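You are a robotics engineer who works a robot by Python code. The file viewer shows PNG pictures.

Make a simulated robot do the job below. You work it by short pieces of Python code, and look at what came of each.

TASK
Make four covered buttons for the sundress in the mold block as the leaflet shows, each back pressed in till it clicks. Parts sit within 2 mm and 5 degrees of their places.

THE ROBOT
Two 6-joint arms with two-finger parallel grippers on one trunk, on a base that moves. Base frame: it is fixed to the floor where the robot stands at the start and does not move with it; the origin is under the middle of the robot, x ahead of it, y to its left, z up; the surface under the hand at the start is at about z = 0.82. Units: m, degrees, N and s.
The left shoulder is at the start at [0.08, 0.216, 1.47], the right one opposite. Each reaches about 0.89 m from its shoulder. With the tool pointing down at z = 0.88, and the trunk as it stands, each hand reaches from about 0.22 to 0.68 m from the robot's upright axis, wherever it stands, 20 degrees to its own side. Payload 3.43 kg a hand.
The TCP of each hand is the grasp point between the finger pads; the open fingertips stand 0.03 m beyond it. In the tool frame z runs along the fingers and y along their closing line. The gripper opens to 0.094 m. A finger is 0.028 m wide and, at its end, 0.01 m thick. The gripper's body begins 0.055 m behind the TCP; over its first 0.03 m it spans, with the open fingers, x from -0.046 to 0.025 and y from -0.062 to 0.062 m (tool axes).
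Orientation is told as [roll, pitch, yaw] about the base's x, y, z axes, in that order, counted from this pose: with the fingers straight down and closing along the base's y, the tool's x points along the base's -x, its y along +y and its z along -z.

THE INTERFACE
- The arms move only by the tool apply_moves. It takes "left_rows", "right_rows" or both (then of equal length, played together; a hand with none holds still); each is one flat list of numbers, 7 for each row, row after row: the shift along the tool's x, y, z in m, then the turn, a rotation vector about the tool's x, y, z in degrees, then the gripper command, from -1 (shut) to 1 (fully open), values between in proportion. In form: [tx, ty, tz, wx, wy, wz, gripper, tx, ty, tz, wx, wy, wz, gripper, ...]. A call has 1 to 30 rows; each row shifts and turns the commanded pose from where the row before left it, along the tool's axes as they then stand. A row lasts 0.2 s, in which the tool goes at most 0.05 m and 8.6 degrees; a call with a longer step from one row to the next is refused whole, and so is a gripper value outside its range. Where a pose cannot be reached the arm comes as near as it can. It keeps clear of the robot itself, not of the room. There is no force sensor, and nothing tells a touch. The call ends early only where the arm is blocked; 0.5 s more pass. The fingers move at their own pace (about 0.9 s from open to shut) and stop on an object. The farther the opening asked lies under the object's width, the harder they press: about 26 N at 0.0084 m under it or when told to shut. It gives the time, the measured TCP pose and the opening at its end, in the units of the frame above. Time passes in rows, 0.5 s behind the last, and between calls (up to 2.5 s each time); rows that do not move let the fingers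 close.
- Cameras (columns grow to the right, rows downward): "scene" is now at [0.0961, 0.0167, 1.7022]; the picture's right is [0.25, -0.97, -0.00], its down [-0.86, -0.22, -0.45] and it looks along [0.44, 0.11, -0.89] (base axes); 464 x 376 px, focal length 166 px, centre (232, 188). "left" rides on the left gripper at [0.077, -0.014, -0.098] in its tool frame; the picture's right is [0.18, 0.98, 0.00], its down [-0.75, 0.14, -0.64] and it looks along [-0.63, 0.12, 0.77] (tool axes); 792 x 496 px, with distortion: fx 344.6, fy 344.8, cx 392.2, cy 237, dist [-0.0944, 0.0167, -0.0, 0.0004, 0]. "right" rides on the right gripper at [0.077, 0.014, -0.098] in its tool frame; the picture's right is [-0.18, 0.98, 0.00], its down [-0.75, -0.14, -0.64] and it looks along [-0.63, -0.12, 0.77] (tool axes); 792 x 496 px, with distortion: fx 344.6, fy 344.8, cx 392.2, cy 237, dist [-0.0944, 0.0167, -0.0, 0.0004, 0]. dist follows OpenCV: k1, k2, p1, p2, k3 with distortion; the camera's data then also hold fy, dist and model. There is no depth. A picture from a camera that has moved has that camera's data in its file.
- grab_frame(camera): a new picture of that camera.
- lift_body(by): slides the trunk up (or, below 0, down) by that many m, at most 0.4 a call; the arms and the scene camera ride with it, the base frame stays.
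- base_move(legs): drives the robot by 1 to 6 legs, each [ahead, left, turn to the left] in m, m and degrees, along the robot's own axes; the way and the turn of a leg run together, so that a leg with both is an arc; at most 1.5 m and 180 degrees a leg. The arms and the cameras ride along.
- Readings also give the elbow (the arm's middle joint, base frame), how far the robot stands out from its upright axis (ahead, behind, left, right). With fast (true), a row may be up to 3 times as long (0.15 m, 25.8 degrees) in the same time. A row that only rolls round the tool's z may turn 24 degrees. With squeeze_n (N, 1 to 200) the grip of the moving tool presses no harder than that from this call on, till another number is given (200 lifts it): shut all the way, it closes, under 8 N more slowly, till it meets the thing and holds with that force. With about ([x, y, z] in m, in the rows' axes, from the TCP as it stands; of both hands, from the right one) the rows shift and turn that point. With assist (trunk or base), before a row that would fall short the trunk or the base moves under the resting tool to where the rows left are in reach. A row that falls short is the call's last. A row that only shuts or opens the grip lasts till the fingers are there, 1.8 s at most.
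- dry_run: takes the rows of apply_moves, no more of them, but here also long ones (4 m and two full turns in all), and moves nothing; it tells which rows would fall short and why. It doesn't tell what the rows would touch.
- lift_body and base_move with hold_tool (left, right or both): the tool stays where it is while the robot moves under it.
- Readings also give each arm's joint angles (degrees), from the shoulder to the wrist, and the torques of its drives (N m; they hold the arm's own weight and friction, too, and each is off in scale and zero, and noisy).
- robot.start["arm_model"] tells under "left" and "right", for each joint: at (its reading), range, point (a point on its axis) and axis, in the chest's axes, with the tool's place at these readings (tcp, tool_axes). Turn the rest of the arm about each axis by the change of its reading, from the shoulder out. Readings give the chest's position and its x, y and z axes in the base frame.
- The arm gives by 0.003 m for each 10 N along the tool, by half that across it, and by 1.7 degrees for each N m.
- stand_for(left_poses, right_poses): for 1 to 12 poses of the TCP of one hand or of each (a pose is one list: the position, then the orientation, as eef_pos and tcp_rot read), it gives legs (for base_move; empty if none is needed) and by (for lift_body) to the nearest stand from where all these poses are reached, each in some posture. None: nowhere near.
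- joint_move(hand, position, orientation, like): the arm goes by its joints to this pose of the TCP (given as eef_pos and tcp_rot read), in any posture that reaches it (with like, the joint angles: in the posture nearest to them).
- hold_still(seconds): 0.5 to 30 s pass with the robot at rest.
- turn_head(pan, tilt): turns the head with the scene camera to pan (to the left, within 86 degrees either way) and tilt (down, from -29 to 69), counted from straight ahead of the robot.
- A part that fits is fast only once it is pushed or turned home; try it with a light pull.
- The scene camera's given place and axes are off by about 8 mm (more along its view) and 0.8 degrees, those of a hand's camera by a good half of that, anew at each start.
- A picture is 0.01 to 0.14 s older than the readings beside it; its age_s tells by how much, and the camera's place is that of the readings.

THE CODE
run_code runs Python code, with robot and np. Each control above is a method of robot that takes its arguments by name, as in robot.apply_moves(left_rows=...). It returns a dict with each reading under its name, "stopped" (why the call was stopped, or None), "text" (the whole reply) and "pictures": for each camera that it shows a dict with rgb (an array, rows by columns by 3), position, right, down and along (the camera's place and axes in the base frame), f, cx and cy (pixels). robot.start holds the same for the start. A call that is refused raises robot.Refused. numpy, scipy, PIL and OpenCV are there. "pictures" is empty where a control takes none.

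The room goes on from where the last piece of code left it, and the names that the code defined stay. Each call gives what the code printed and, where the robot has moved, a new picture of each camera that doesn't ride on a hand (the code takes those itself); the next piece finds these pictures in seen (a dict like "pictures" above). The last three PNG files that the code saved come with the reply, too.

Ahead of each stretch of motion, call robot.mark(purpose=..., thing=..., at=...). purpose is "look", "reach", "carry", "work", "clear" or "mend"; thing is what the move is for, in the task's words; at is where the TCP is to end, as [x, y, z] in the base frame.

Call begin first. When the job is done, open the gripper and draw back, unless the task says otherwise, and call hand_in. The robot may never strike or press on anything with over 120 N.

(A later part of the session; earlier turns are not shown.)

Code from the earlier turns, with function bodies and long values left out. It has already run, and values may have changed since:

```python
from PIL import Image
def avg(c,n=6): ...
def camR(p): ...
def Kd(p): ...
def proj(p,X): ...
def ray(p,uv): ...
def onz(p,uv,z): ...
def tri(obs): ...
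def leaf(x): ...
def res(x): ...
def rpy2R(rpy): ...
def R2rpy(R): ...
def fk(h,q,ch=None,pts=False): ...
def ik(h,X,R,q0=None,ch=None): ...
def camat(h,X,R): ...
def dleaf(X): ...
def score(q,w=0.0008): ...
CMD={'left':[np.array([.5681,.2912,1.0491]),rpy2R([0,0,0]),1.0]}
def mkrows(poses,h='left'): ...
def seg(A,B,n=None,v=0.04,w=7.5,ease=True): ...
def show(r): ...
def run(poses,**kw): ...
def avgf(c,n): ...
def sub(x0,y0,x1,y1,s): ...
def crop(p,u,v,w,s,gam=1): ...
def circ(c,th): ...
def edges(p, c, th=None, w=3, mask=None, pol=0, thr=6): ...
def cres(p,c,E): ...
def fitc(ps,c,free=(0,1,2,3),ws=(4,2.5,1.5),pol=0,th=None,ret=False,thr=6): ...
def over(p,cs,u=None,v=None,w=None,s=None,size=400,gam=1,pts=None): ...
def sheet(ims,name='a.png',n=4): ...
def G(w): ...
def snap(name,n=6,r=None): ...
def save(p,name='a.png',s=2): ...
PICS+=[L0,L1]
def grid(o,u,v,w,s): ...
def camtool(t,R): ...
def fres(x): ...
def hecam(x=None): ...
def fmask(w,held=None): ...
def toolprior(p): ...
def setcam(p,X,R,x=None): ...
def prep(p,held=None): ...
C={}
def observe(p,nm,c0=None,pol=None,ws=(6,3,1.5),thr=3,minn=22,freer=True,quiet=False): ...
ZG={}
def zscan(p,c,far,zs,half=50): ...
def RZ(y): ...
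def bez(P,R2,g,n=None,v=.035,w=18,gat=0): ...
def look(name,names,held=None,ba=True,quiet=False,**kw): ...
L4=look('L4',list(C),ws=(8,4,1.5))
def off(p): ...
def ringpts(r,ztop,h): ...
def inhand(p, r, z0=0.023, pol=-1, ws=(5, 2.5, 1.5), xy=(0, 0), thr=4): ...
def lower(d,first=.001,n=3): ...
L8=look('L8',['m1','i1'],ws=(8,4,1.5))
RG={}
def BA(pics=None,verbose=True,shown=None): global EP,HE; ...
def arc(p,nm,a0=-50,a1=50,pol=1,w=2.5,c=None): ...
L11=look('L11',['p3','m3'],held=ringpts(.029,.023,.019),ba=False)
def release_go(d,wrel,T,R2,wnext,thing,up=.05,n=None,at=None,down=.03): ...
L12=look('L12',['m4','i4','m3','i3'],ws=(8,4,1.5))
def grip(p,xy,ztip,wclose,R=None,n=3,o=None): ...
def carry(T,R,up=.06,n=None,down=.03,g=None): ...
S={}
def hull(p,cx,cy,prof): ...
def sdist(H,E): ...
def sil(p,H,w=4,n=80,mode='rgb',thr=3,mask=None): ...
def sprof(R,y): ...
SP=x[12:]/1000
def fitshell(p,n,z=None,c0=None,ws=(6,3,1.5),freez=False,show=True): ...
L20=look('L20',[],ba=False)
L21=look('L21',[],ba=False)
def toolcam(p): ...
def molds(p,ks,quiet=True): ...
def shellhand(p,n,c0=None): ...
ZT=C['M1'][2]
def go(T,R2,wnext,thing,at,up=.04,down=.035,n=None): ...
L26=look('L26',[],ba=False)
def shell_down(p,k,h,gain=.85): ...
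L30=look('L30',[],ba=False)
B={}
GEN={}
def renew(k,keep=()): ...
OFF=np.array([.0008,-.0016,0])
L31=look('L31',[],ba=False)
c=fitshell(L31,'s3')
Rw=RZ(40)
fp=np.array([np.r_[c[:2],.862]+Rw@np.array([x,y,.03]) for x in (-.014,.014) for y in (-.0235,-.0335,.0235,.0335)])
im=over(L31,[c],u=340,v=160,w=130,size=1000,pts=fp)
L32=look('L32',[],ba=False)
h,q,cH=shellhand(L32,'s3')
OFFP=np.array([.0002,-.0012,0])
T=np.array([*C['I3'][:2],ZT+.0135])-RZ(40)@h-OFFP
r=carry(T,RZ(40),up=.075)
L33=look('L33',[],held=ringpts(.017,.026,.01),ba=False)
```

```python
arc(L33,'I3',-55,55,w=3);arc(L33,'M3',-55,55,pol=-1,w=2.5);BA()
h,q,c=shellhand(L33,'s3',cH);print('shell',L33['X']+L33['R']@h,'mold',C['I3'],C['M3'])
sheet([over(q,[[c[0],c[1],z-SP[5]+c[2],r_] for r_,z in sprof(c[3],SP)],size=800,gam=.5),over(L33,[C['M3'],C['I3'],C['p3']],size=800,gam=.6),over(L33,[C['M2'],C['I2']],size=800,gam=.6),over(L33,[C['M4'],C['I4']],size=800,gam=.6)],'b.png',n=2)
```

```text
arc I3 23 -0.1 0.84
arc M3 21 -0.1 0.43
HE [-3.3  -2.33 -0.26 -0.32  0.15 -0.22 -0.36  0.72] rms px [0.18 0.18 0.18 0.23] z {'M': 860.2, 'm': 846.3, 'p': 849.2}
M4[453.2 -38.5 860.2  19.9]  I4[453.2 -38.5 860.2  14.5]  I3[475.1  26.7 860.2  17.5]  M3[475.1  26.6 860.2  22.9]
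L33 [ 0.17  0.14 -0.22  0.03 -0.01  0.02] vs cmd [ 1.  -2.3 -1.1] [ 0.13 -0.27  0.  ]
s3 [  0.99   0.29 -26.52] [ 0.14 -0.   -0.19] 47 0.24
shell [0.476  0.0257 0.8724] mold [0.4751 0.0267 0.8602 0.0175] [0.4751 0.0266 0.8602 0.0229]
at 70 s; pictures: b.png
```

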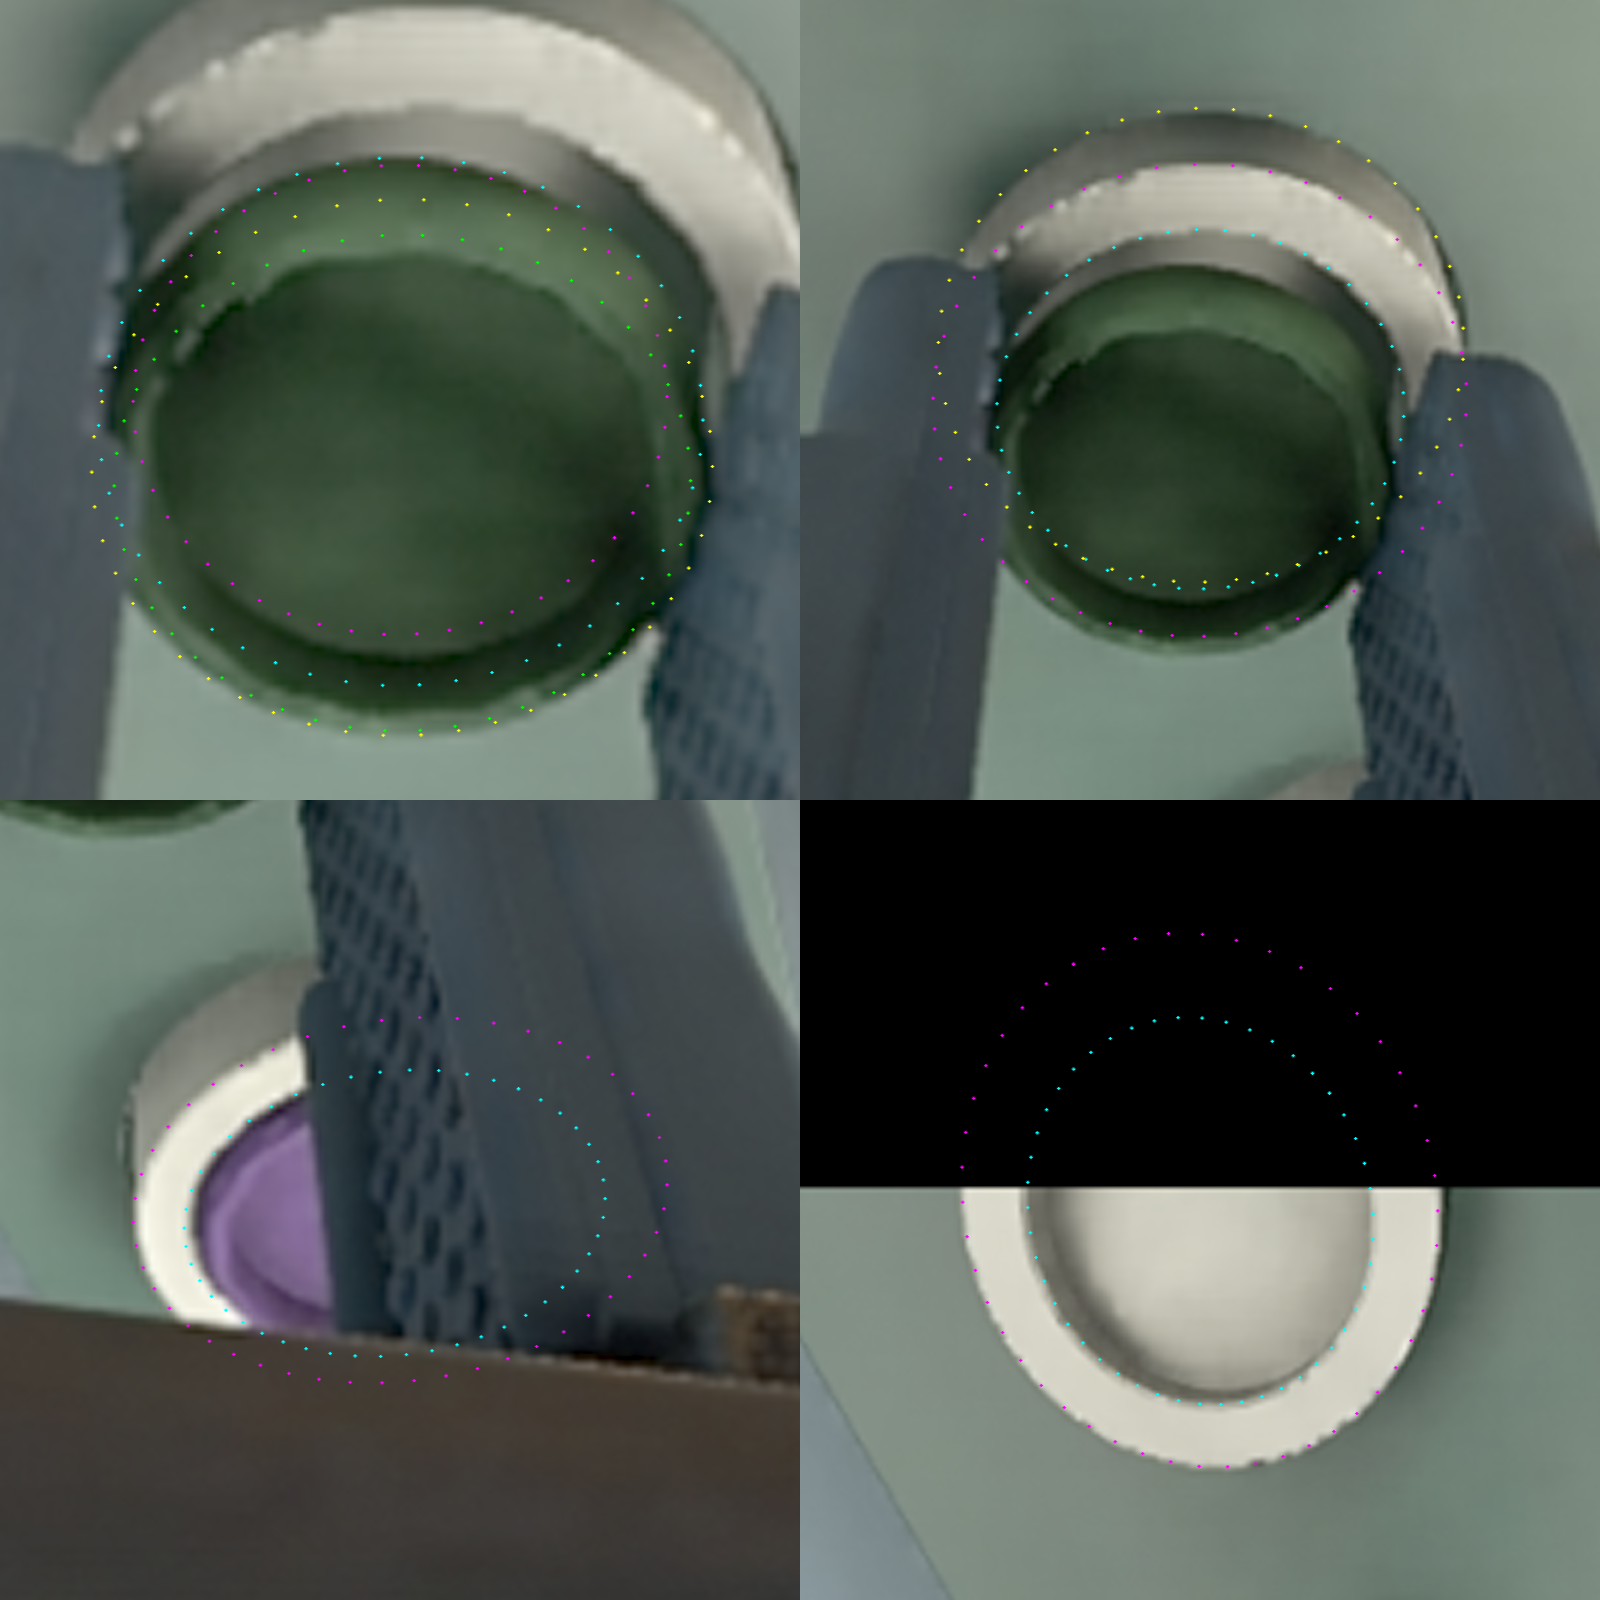

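```python
h[1]=.00012
def shell_down(p,k,h,gain=.85,tip=.0322):
    top=p['X']+p['R']@h;tgt=(C['I'+k][:2]+C['M'+k][:2])/2
    d=np.r_[(tgt-top[:2])*gain,C['M1'][2]+tip-p['X'][2]];print('d',d*1000)
    return run(lower(d,first=.0007,n=2))
r=shell_down(L33,'3',h,tip=.032)
L34=look('L34',[],held=ringpts(.017,.0265,.01),ba=False)
molds(L34,'4');arc(L34,'M3',-55,55,pol=-1,w=2.5);BA()
print('shell',L34['X']+L34['R']@h,'mold',C['I3'],L34['X'])
sheet([crop(p,396,180,70,5.7,.5) for p in (L33,L34)],'b.png',n=2)
```

```text
d [-0.8987  0.8749 -6.7301]
None t 70.7 pos [0.4745, 0.0259, 0.8919] rot [-0.2, -0.3, 40.0] w 0.0328 | cmd [0.4735 0.028  0.8933] [ 0.  0. 40.]
 q [-6.2, -17.6, 0.0, 111.6, -0.2, -93.7, 61.5] tau [-1.05, 2.52, -0.92, 7.43, 0.09, -0.44, -0.16] chest [0.1105, -0.0716, 1.4694] right [0.5903, -0.4903, 1.0484]
arc M3 20 -0.21 0.62
HE [-3.4  -2.31 -0.08 -0.32  0.14 -0.23 -0.38  0.66] rms px [0.18 0.18 0.23 0.19] z {'M': 860.1, 'm': 846.1, 'p': 849.1}
M4[453.3 -38.6 860.1  19.9]  I4[453.3 -38.5 860.1  14.5]  M3[475.2  26.6 860.1  22.9]
L34 [-0.03  0.27 -0.41  0.03  0.   -0.01] vs cmd [ 0.8 -2.2 -1.1] [ 0.12 -0.34 -0.07]
shell [0.4751 0.0265 0.8657] mold [0.4752 0.0266 0.8601 0.0175] [0.4743 0.0258 0.8922]
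at 71 s; pictures: scene, b.png
```

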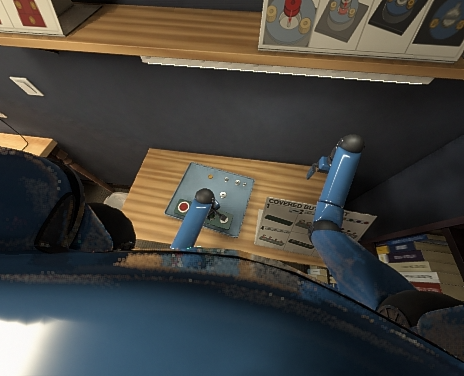

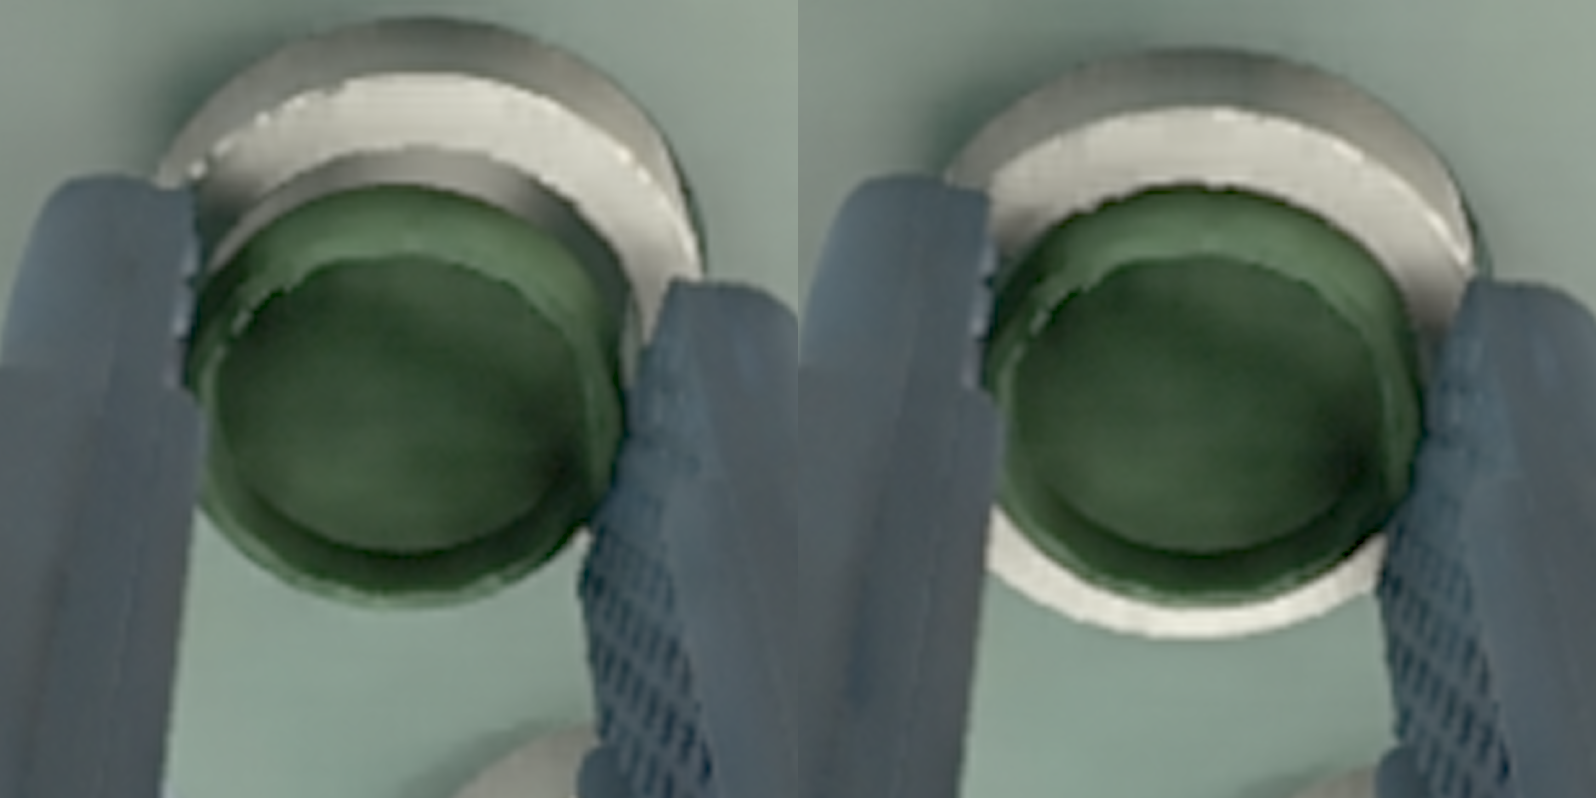

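```python
X,R,g_=CMD['left']
robot.mark(purpose='clear',thing='green shell',at=list(X+[0,0,.02]))
r=run([(X,R,G(.043))])
L35=look('L35',[],ba=False)
molds(L35,'4');BA()
fitc([L35],C['M3'],free=(0,1),pol=-1,ws=(2,1.5))
print(fitc([L35],C['M3'],free=(0,1),pol=-1,ws=(2,1.5)),C['M3'])
sheet([crop(p,396,180,70,5.7,.5) for p in (L34,L35)],'b.png',n=2)
```

```text
None t 71.4 pos [0.4744, 0.0265, 0.8917] rot [-0.1, -0.3, 40.0] w 0.0428 | cmd [0.4735 0.028  0.8933] [ 0.  0. 40.]
 q [-5.9, -17.6, 0.0, 111.5, -0.2, -93.7, 61.3] tau [-1.38, 3.63, -0.79, 7.31, 0.03, -0.46, -0.11] chest [0.1105, -0.0716, 1.4694] right [0.5902, -0.4903, 1.0484]
HE [-3.43 -2.31 -0.02 -0.32  0.14 -0.23 -0.39  0.64] rms px [0.18 0.23 0.19 0.2 ] z {'M': 860.0, 'm': 846.0, 'p': 849.0}
M4[453.3 -38.6 860.   19.9]  I4[453.3 -38.6 860.   14.5]
L35 [ 0.36  0.3  -0.29  0.01 -0.01  0.01] vs cmd [ 0.9 -1.3 -1.8] [ 0.13 -0.26 -0.06]
(array([0.4752, 0.0264, 0.86  , 0.0229]), ([57], 0.12)) [0.4752 0.0265 0.86   0.0229]
at 71 s; pictures: scene, b.png
```

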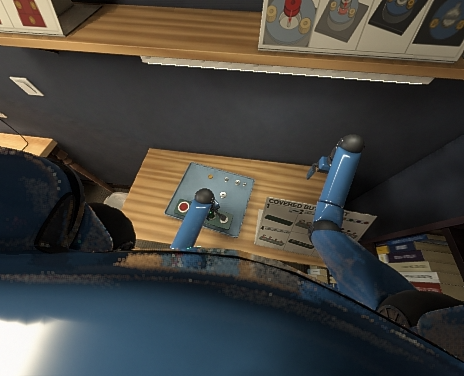

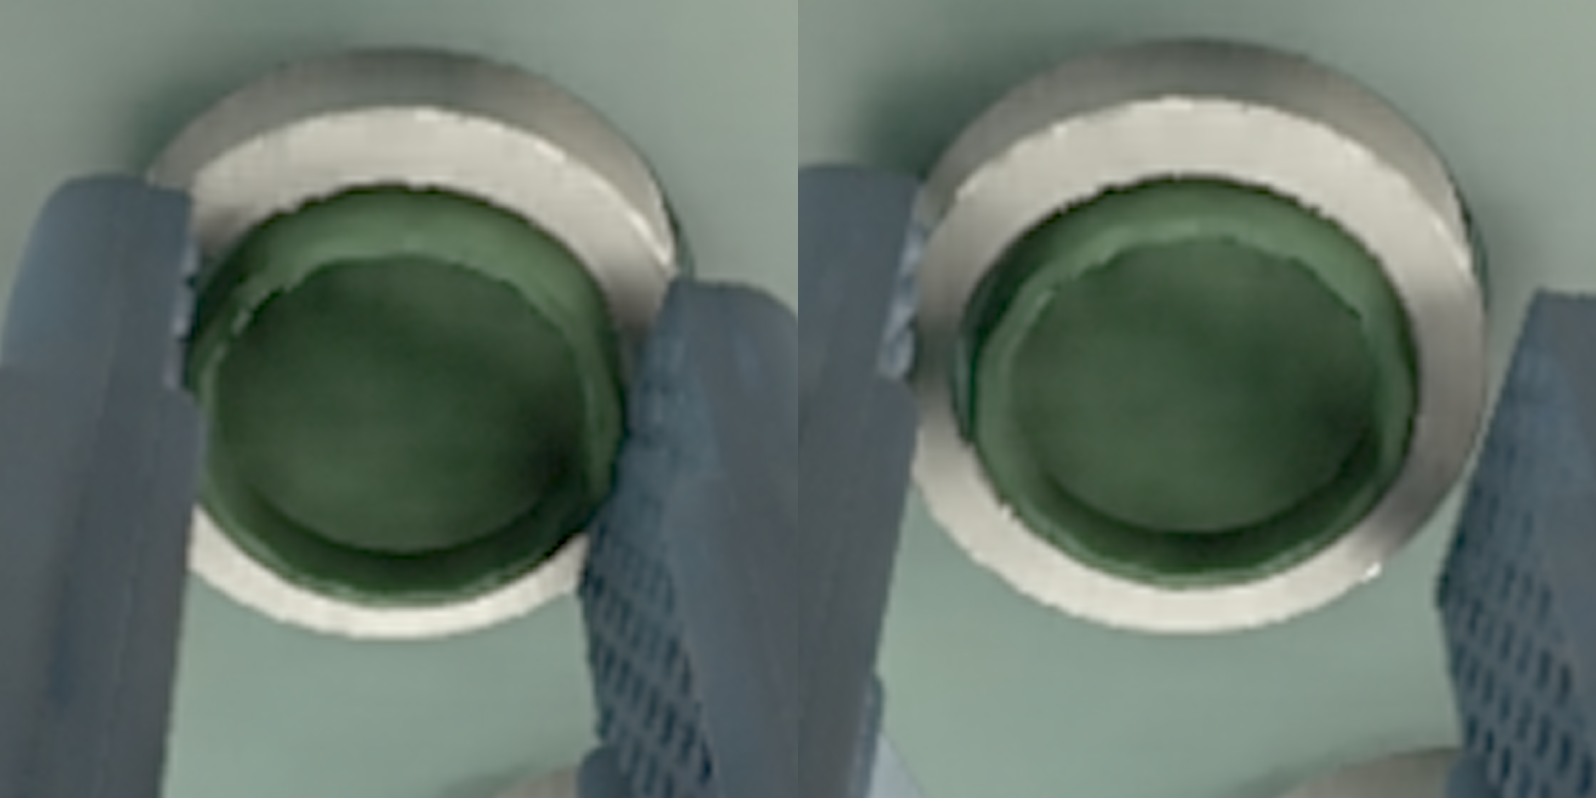

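```python
OFF=np.array([.0004,-.0014,-.0005])
T=np.array([*S['s4'][:2],.885])-OFF-[.0008,0,0]
r=go(T,RZ(40),.043,'yellow shell',[*S['s4'][:2],.8635],down=.04)
L36=look('L36',[],ba=False);print(off(L36))
for R_ in (.0139,.0136):
    S['s4'][3]=R_;c=fitshell(L36,'s4');fitshell(L36,'s4',freez=True)
sheet([over(L36,[[c[0],c[1],z,r_] for r_,z in sprof(c[3],SP)],size=800,gam=.7),crop(L36,396,180,200,2)],'b.png',n=2)
```

```text
None t 74.0 pos [0.7253, 0.0449, 0.8856] rot [-0.1, -0.2, 40.0] w 0.0428 | cmd [0.7241 0.0477 0.8855] [ 0.  0. 40.]
 q [7.2, 21.8, 0.0, 64.9, -0.2, -86.5, 48.2] tau [-1.03, 14.33, -1.39, 7.51, -0.01, -0.4, -0.16] chest [0.1111, -0.0708, 1.4695] right [0.5906, -0.4903, 1.0482]
[ 0.0012 -0.0013  0.0008]
s4 [725.88  46.75 837.05] [0.62 0.44 0.  ] 79 0.2
s4 [725.74  46.53 837.56] [0.48 0.22 0.51] 78 0.16
s4 [725.55  46.93 837.05] [0.29 0.63 0.  ] 68 0.39
s4 [724.79  45.31 840.6 ] [-0.47 -1.    3.55] 78 0.15
at 74 s; pictures: scene, b.png
```

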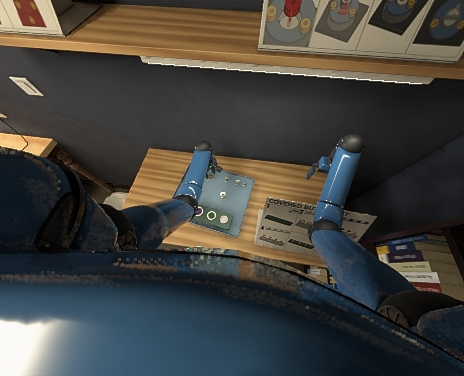

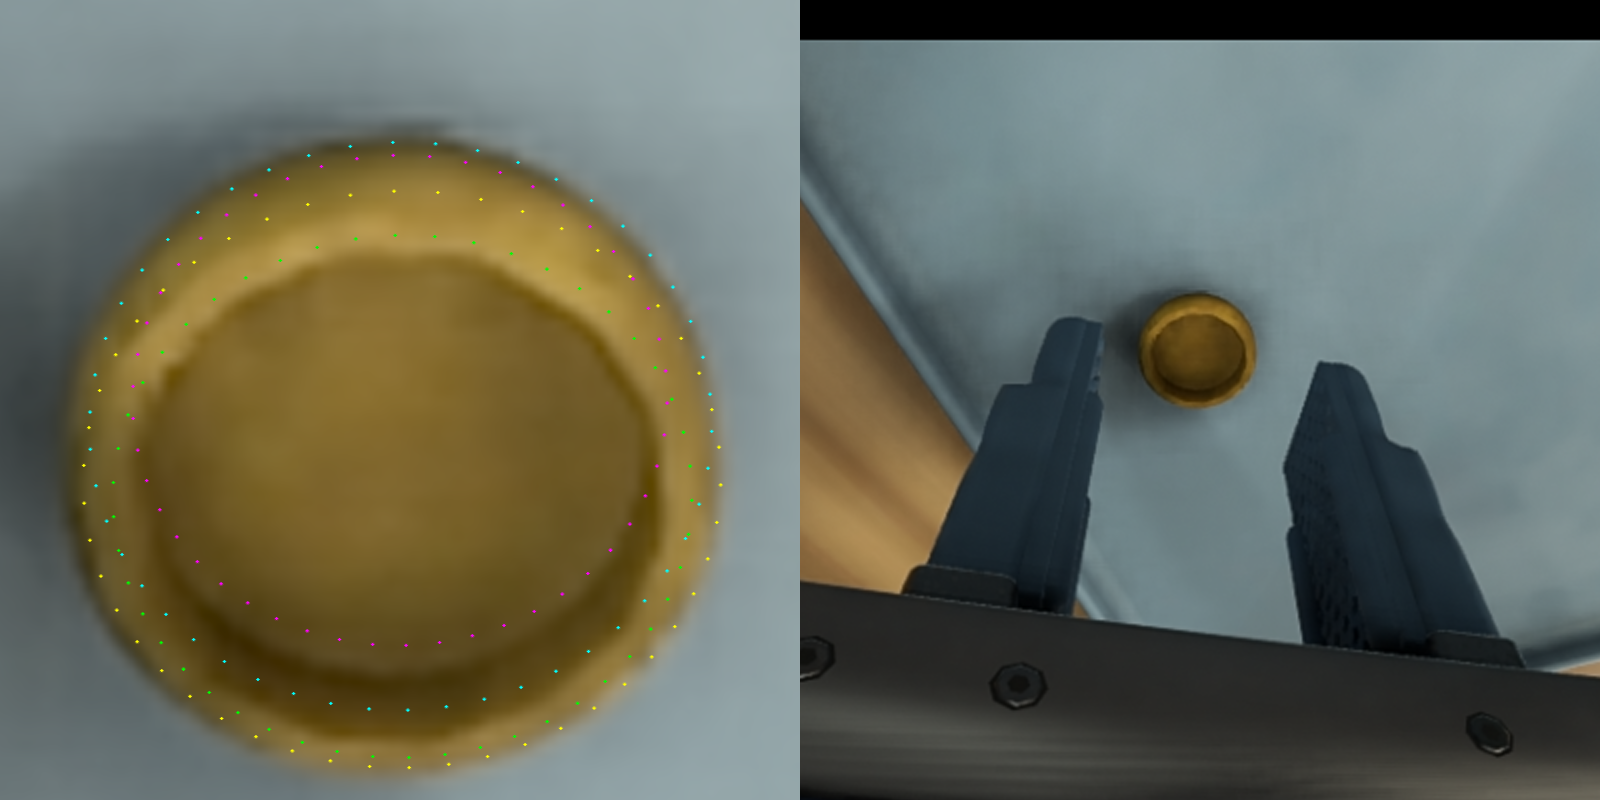

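```python
S['s4'][3]=.01392;c=fitshell(L36,'s4')
r=grip(L36,c[:2],.8333,.022,o=off(L36)*[1,1,0]+[-.0002,0,-.0003])
assert abs(r['left_gripper_width']-.0272)<.0015
L37=look('L37',[],ba=False);h,q,cH=shellhand(L37,'s4')
assert -.0285<cH[2]<-.0235
h[1]=.0001
robot.mark(purpose='carry',thing='yellow shell',at=[*C['M4'][:2],.8925])
OFFP=np.array([.001,-.0018,-.0008])
T=np.array([*C['I4'][:2],ZT+.0135])-RZ(40)@h-OFFP
r=carry(T,RZ(40),up=.075)
L38=look('L38',[],held=ringpts(.014,.026,.01),ba=False)
observe(L38,'M3',pol=-1,ws=(5,3,1.5),minn=12,freer=False);arc(L38,'M4',-60,60,pol=-1,w=4);arc(L38,'I4',-55,55,w=3);BA()
h2,q,c=shellhand(L38,'s4',cH);print('shell',L38['X']+L38['R']@h,'mold',C['I4'],C['M4'])
save(L38)
sheet([over(q,[[c[0],c[1],z-SP[5]+c[2],r_] for r_,z in sprof(c[3],SP)],size=800,gam=.5),over(L38,[C['M4'],C['I4'],C['p4']],size=800,gam=.6)],'b.png',n=2)
```

```text
s4 [725.89  46.74 837.05] [0.63 0.43 0.  ] 78 0.17
None t 75.9 pos [0.7262, 0.0471, 0.8634] rot [-0.1, -0.3, 40.0] w 0.0273 | cmd [0.7249 0.048  0.8636] [ 0.  0. 40.]
 q [7.2, 22.8, 0.0, 59.2, -0.2, -81.8, 48.2] tau [-1.67, 15.26, -0.81, 7.4, 0.06, -0.52, -0.13] chest [0.1107, -0.0707, 1.4695] right [0.5903, -0.4903, 1.0484]
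s4 [  0.3    0.16 -26.04] [ 0.3   0.16 -0.54] 48 0.15
None t 79.2 pos [0.4518, -0.0395, 0.9] rot [-0.1, -0.3, 40.0] w 0.0273 | cmd [ 0.4521 -0.037   0.9006] [ 0.  0. 40.]
 q [-21.4, -15.5, 0.0, 111.2, -0.3, -95.6, 76.8] tau [-1.82, 3.85, -1.0, 7.23, 0.07, -0.41, -0.11] chest [0.1108, -0.0708, 1.4695] right [0.5904, -0.4904, 1.0483]
L38 M3 [0.4743 0.0275 0.86   0.0229] [-1.  1.  0.  0.] 24 0.08
arc M4 18 -0.55 1.15
arc I4 21 -0.88 1.1
HE [-3.28 -2.32 -0.29 -0.32  0.15 -0.21 -0.36  0.72] rms px [0.23 0.19 0.2  0.31] z {'M': 860.3, 'm': 846.3, 'p': 849.3}
M3[475.   26.6 860.3  22.9]  M4[453.1 -38.6 860.3  19.9]  I4[453.1 -38.5 860.3  14.5]
L38 [ 0.9  -0.45 -0.23 -0.02 -0.01 -0.06] vs cmd [ 1.2 -2.1 -0.9] [ 0.14 -0.23 -0.06]
s4 [  0.67   0.25 -26.51] [ 0.38  0.08 -0.48] 49 0.19
shell [ 0.4536 -0.0388  0.8736] mold [ 0.4531 -0.0385  0.8603  0.0145] [ 0.4531 -0.0386  0.8603  0.0199]
at 79 s; pictures: scene, a.png, b.png
```

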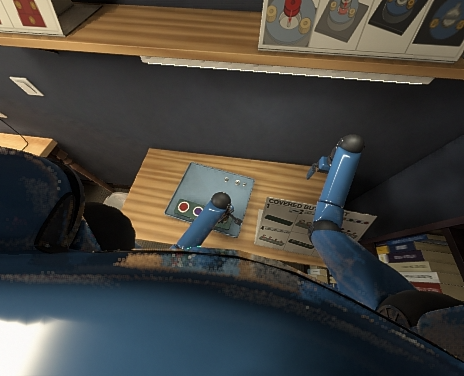

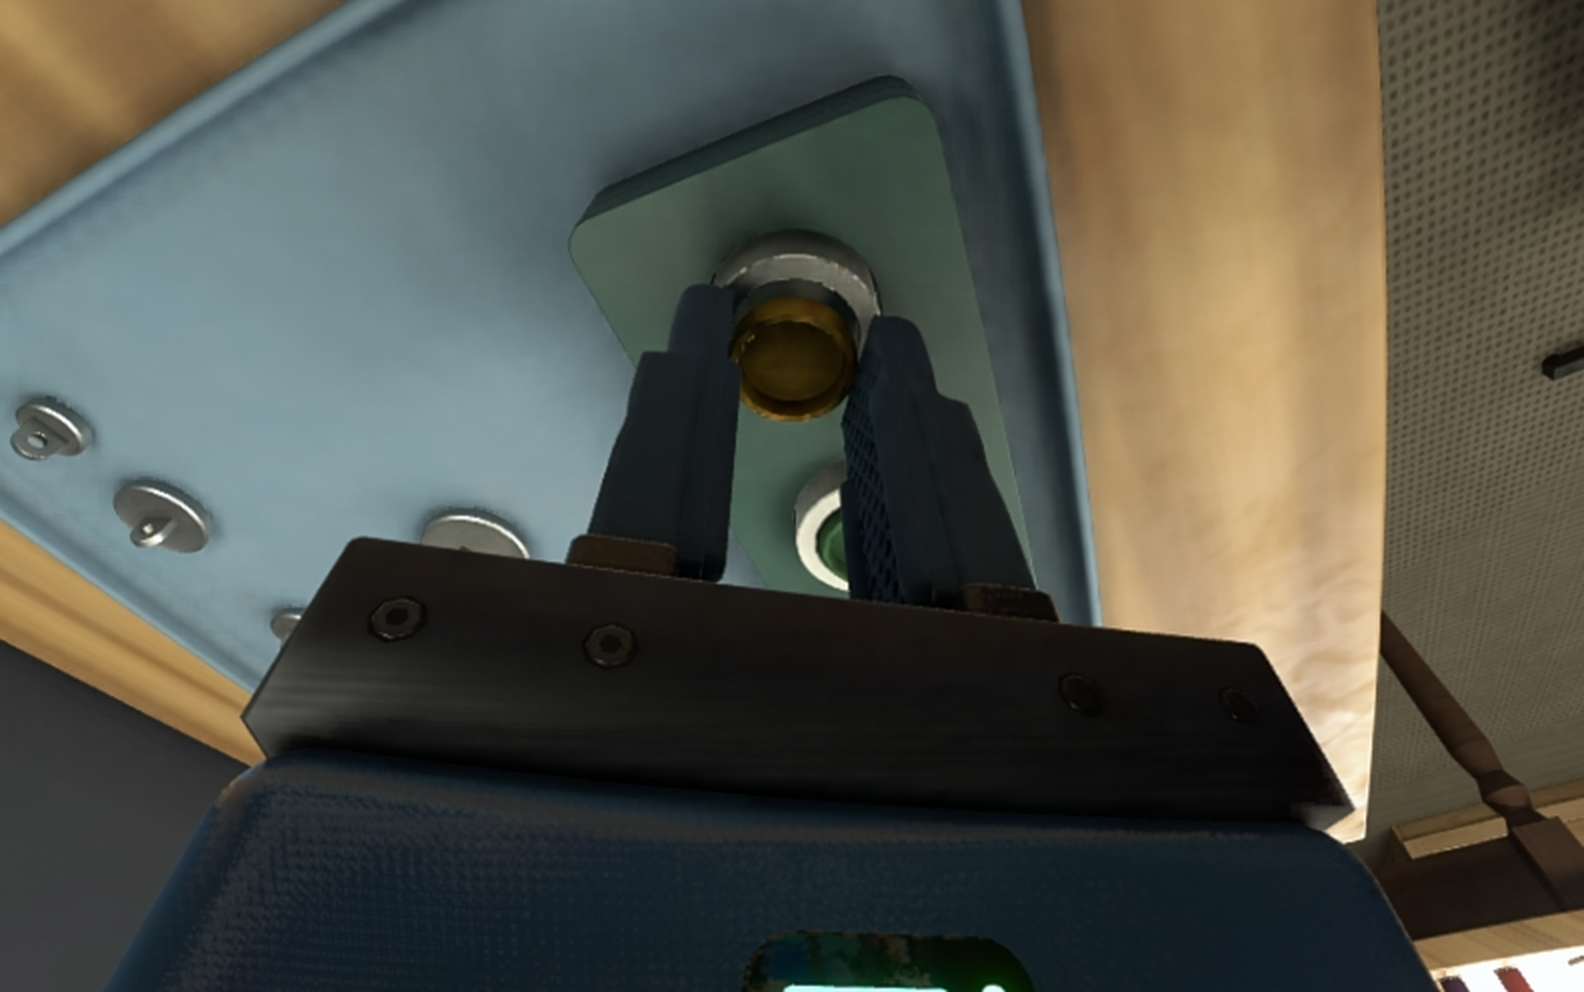

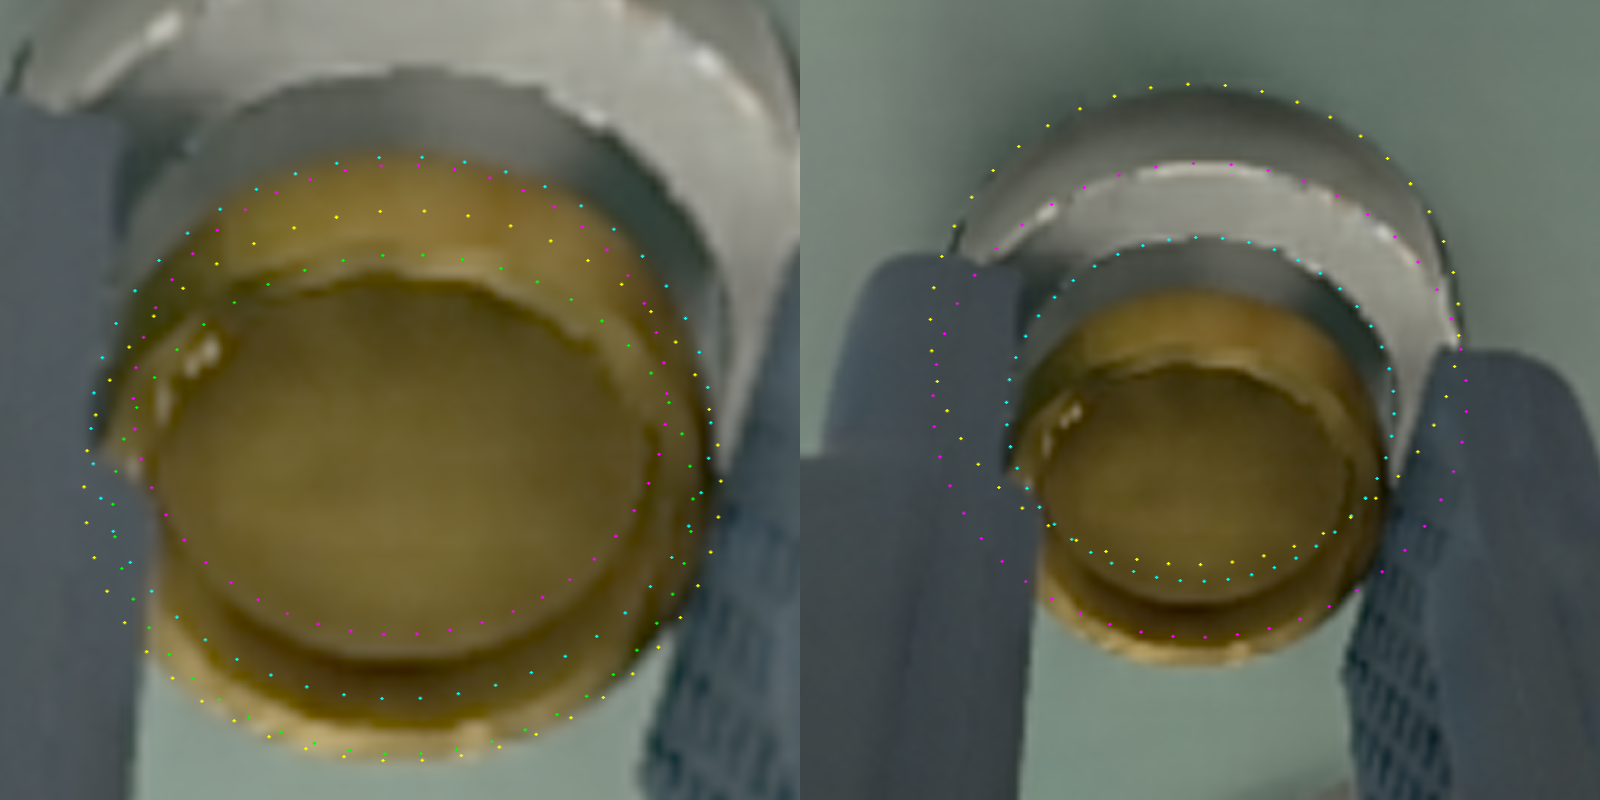

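```python
h=(h+h2)/2;h[1]=.00012
r=shell_down(L38,'4',h,tip=.032)
L39=look('L39',[],held=ringpts(.014,.0265,.01),ba=False)
observe(L39,'M3',pol=-1,ws=(5,3,1.5),minn=12,freer=False);arc(L39,'M4',-50,50,pol=-1,w=3);BA()
print('shell',L39['X']+L39['R']@h,'mold',C['I4'],L39['X'])
sheet([crop(p,396,180,60,6.6,.5) for p in (L38,L39)],'b.png',n=2)
```

```text
d [-0.5528  0.1234 -7.4042]
None t 80.0 pos [0.4525, -0.039, 0.8923] rot [-0.1, -0.3, 40.0] w 0.0273 | cmd [ 0.4516 -0.0369  0.8932] [ 0.  0. 40.]
 q [-21.6, -15.5, 0.0, 109.8, -0.3, -94.2, 76.9] tau [-1.51, 3.5, -1.31, 7.44, 0.11, -0.31, -0.03] chest [0.1106, -0.0707, 1.4695] right [0.5902, -0.4903, 1.0484]
L39 M3 [0.4754 0.0278 0.8603 0.0229] [0.4 1.2 0.  0. ] 19 0.08
arc M4 19 0.94 0.44
HE [-3.23 -2.31 -0.39 -0.31  0.15 -0.2  -0.35  0.75] rms px [0.19 0.2  0.29 0.19] z {'M': 860.4, 'm': 846.4, 'p': 849.4}
M3[475.   26.6 860.4  22.9]  M4[453.  -38.6 860.4  19.9]
L39 [ 0.2  -0.3  -0.71 -0.03  0.01 -0.01] vs cmd [ 1.  -2.1 -1.5] [ 0.16 -0.24 -0.08]
shell [ 0.453  -0.0386  0.8654] mold [ 0.453  -0.0385  0.8604  0.0145] [ 0.4526 -0.039   0.8917]
at 80 s; pictures: scene, b.png
```

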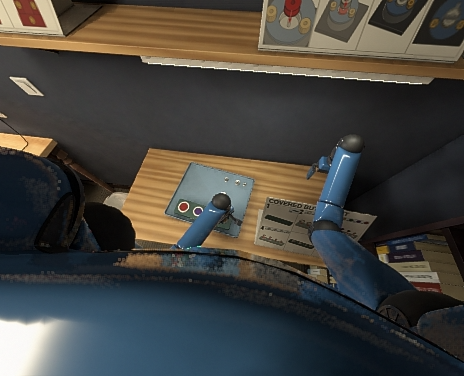

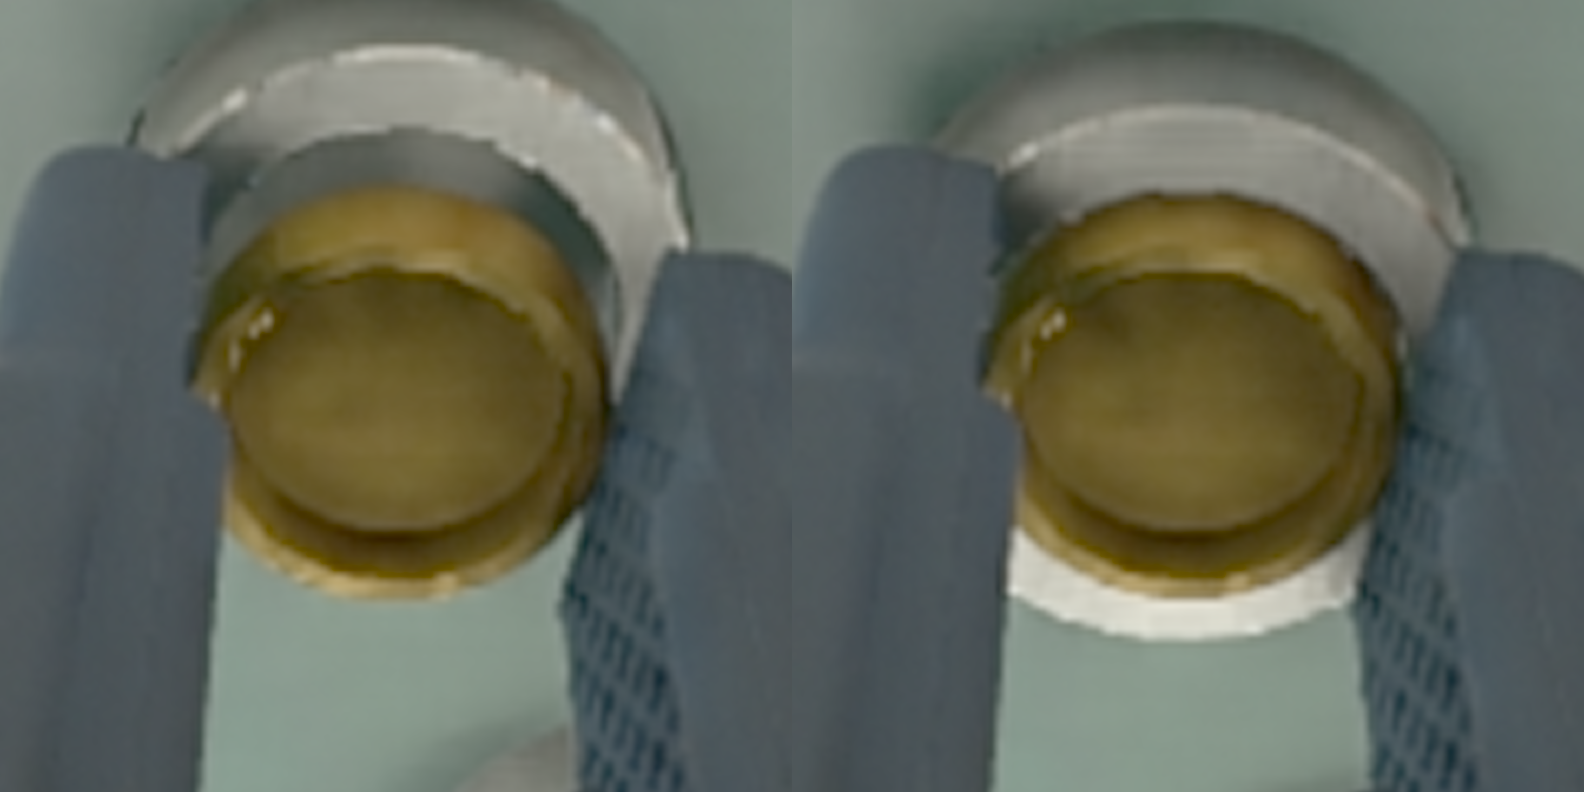

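```python
X,R,g_=CMD['left']
robot.mark(purpose='clear',thing='yellow shell',at=list(X+[0,0,.02]))
r=run([(X,R,G(.037))])
L40=look('L40',[],ba=False)
observe(L40,'M3',pol=-1,ws=(5,3,1.5),minn=12,freer=False);observe(L40,'M4',pol=-1,ws=(3,1.5),freer=False);BA()
sheet([crop(p,396,180,60,6.6,.5) for p in (L39,L40)],'b.png',n=2)
def shankpts(c,psi,zt,w=.013,t=.004,H=.013):
    u=np.array([np.cos(np.radians(psi)),np.sin(np.radians(psi)),0]);v=np.array([-u[1],u[0],0]);z=np.array([0,0,1.])
    o=np.array([c[0],c[1],zt]);P=[]
    prof=[(a*w/2,b) for a in (-1,1) for b in np.linspace(0,H-w/2,4)]+[(w/2*np.cos(a),H-w/2+w/2*np.sin(a)) for a in np.linspace(0,np.pi,11)]+[(a,0) for a in np.linspace(-w/2,w/2,6)]
    return np.array([o+u*a+z*b+v*s*t/2 for s in (-1,1) for a,b in prof])
PSI={'b1':92,'b2':-30,'b3':109,'b4':65}
ims=[]
for p,n in [(L33,'b1'),(L26,'b1'),(L21,'b1'),(L12,'b1'),(L38,'b2'),(L26,'b2'),(L21,'b2'),(L4,'b2'),(L31,'b3'),(L33,'b3'),(L8,'b3'),(L20,'b3'),(L38,'b4'),(L26,'b4'),(L20,'b4'),(L11,'b4')]:
    c=B[n].copy();c[2]=.832
    ims.append(over(p,[c],gam=.8,pts=shankpts(c,PSI[n],.8325)))
sheet(ims)
```

```text
None t 80.8 pos [0.4526, -0.0391, 0.8923] rot [-0.1, -0.3, 40.0] w 0.0371 | cmd [ 0.4516 -0.0369  0.8932] [ 0.  0. 40.]
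 q [-21.6, -15.5, 0.0, 109.7, -0.3, -94.2, 76.9] tau [-0.99, 3.98, -0.98, 7.01, 0.04, -0.38, -0.14] chest [0.1115, -0.0708, 1.4705] right [0.5902, -0.4904, 1.0484]
L40 M3 [0.4757 0.0279 0.8604 0.0229] [0.7 1.3 0.  0. ] 23 0.06
L40 M4 [ 0.4534 -0.0378  0.8604  0.0199] [0.3 0.7 0.  0. ] 34 0.33
HE [-3.2  -2.31 -0.46 -0.31  0.16 -0.2  -0.34  0.78] rms px [0.2  0.29 0.18 0.21] z {'M': 860.5, 'm': 846.5, 'p': 849.6}
M3[474.9  26.6 860.5  22.9]  M4[453.  -38.5 860.5  19.9]
L40 [-0.02 -0.36 -0.85 -0.04  0.01  0.  ] vs cmd [ 1.1 -2.2 -1.5] [ 0.17 -0.21 -0.07]
at 81 s; pictures: scene, b.png, a.png
```

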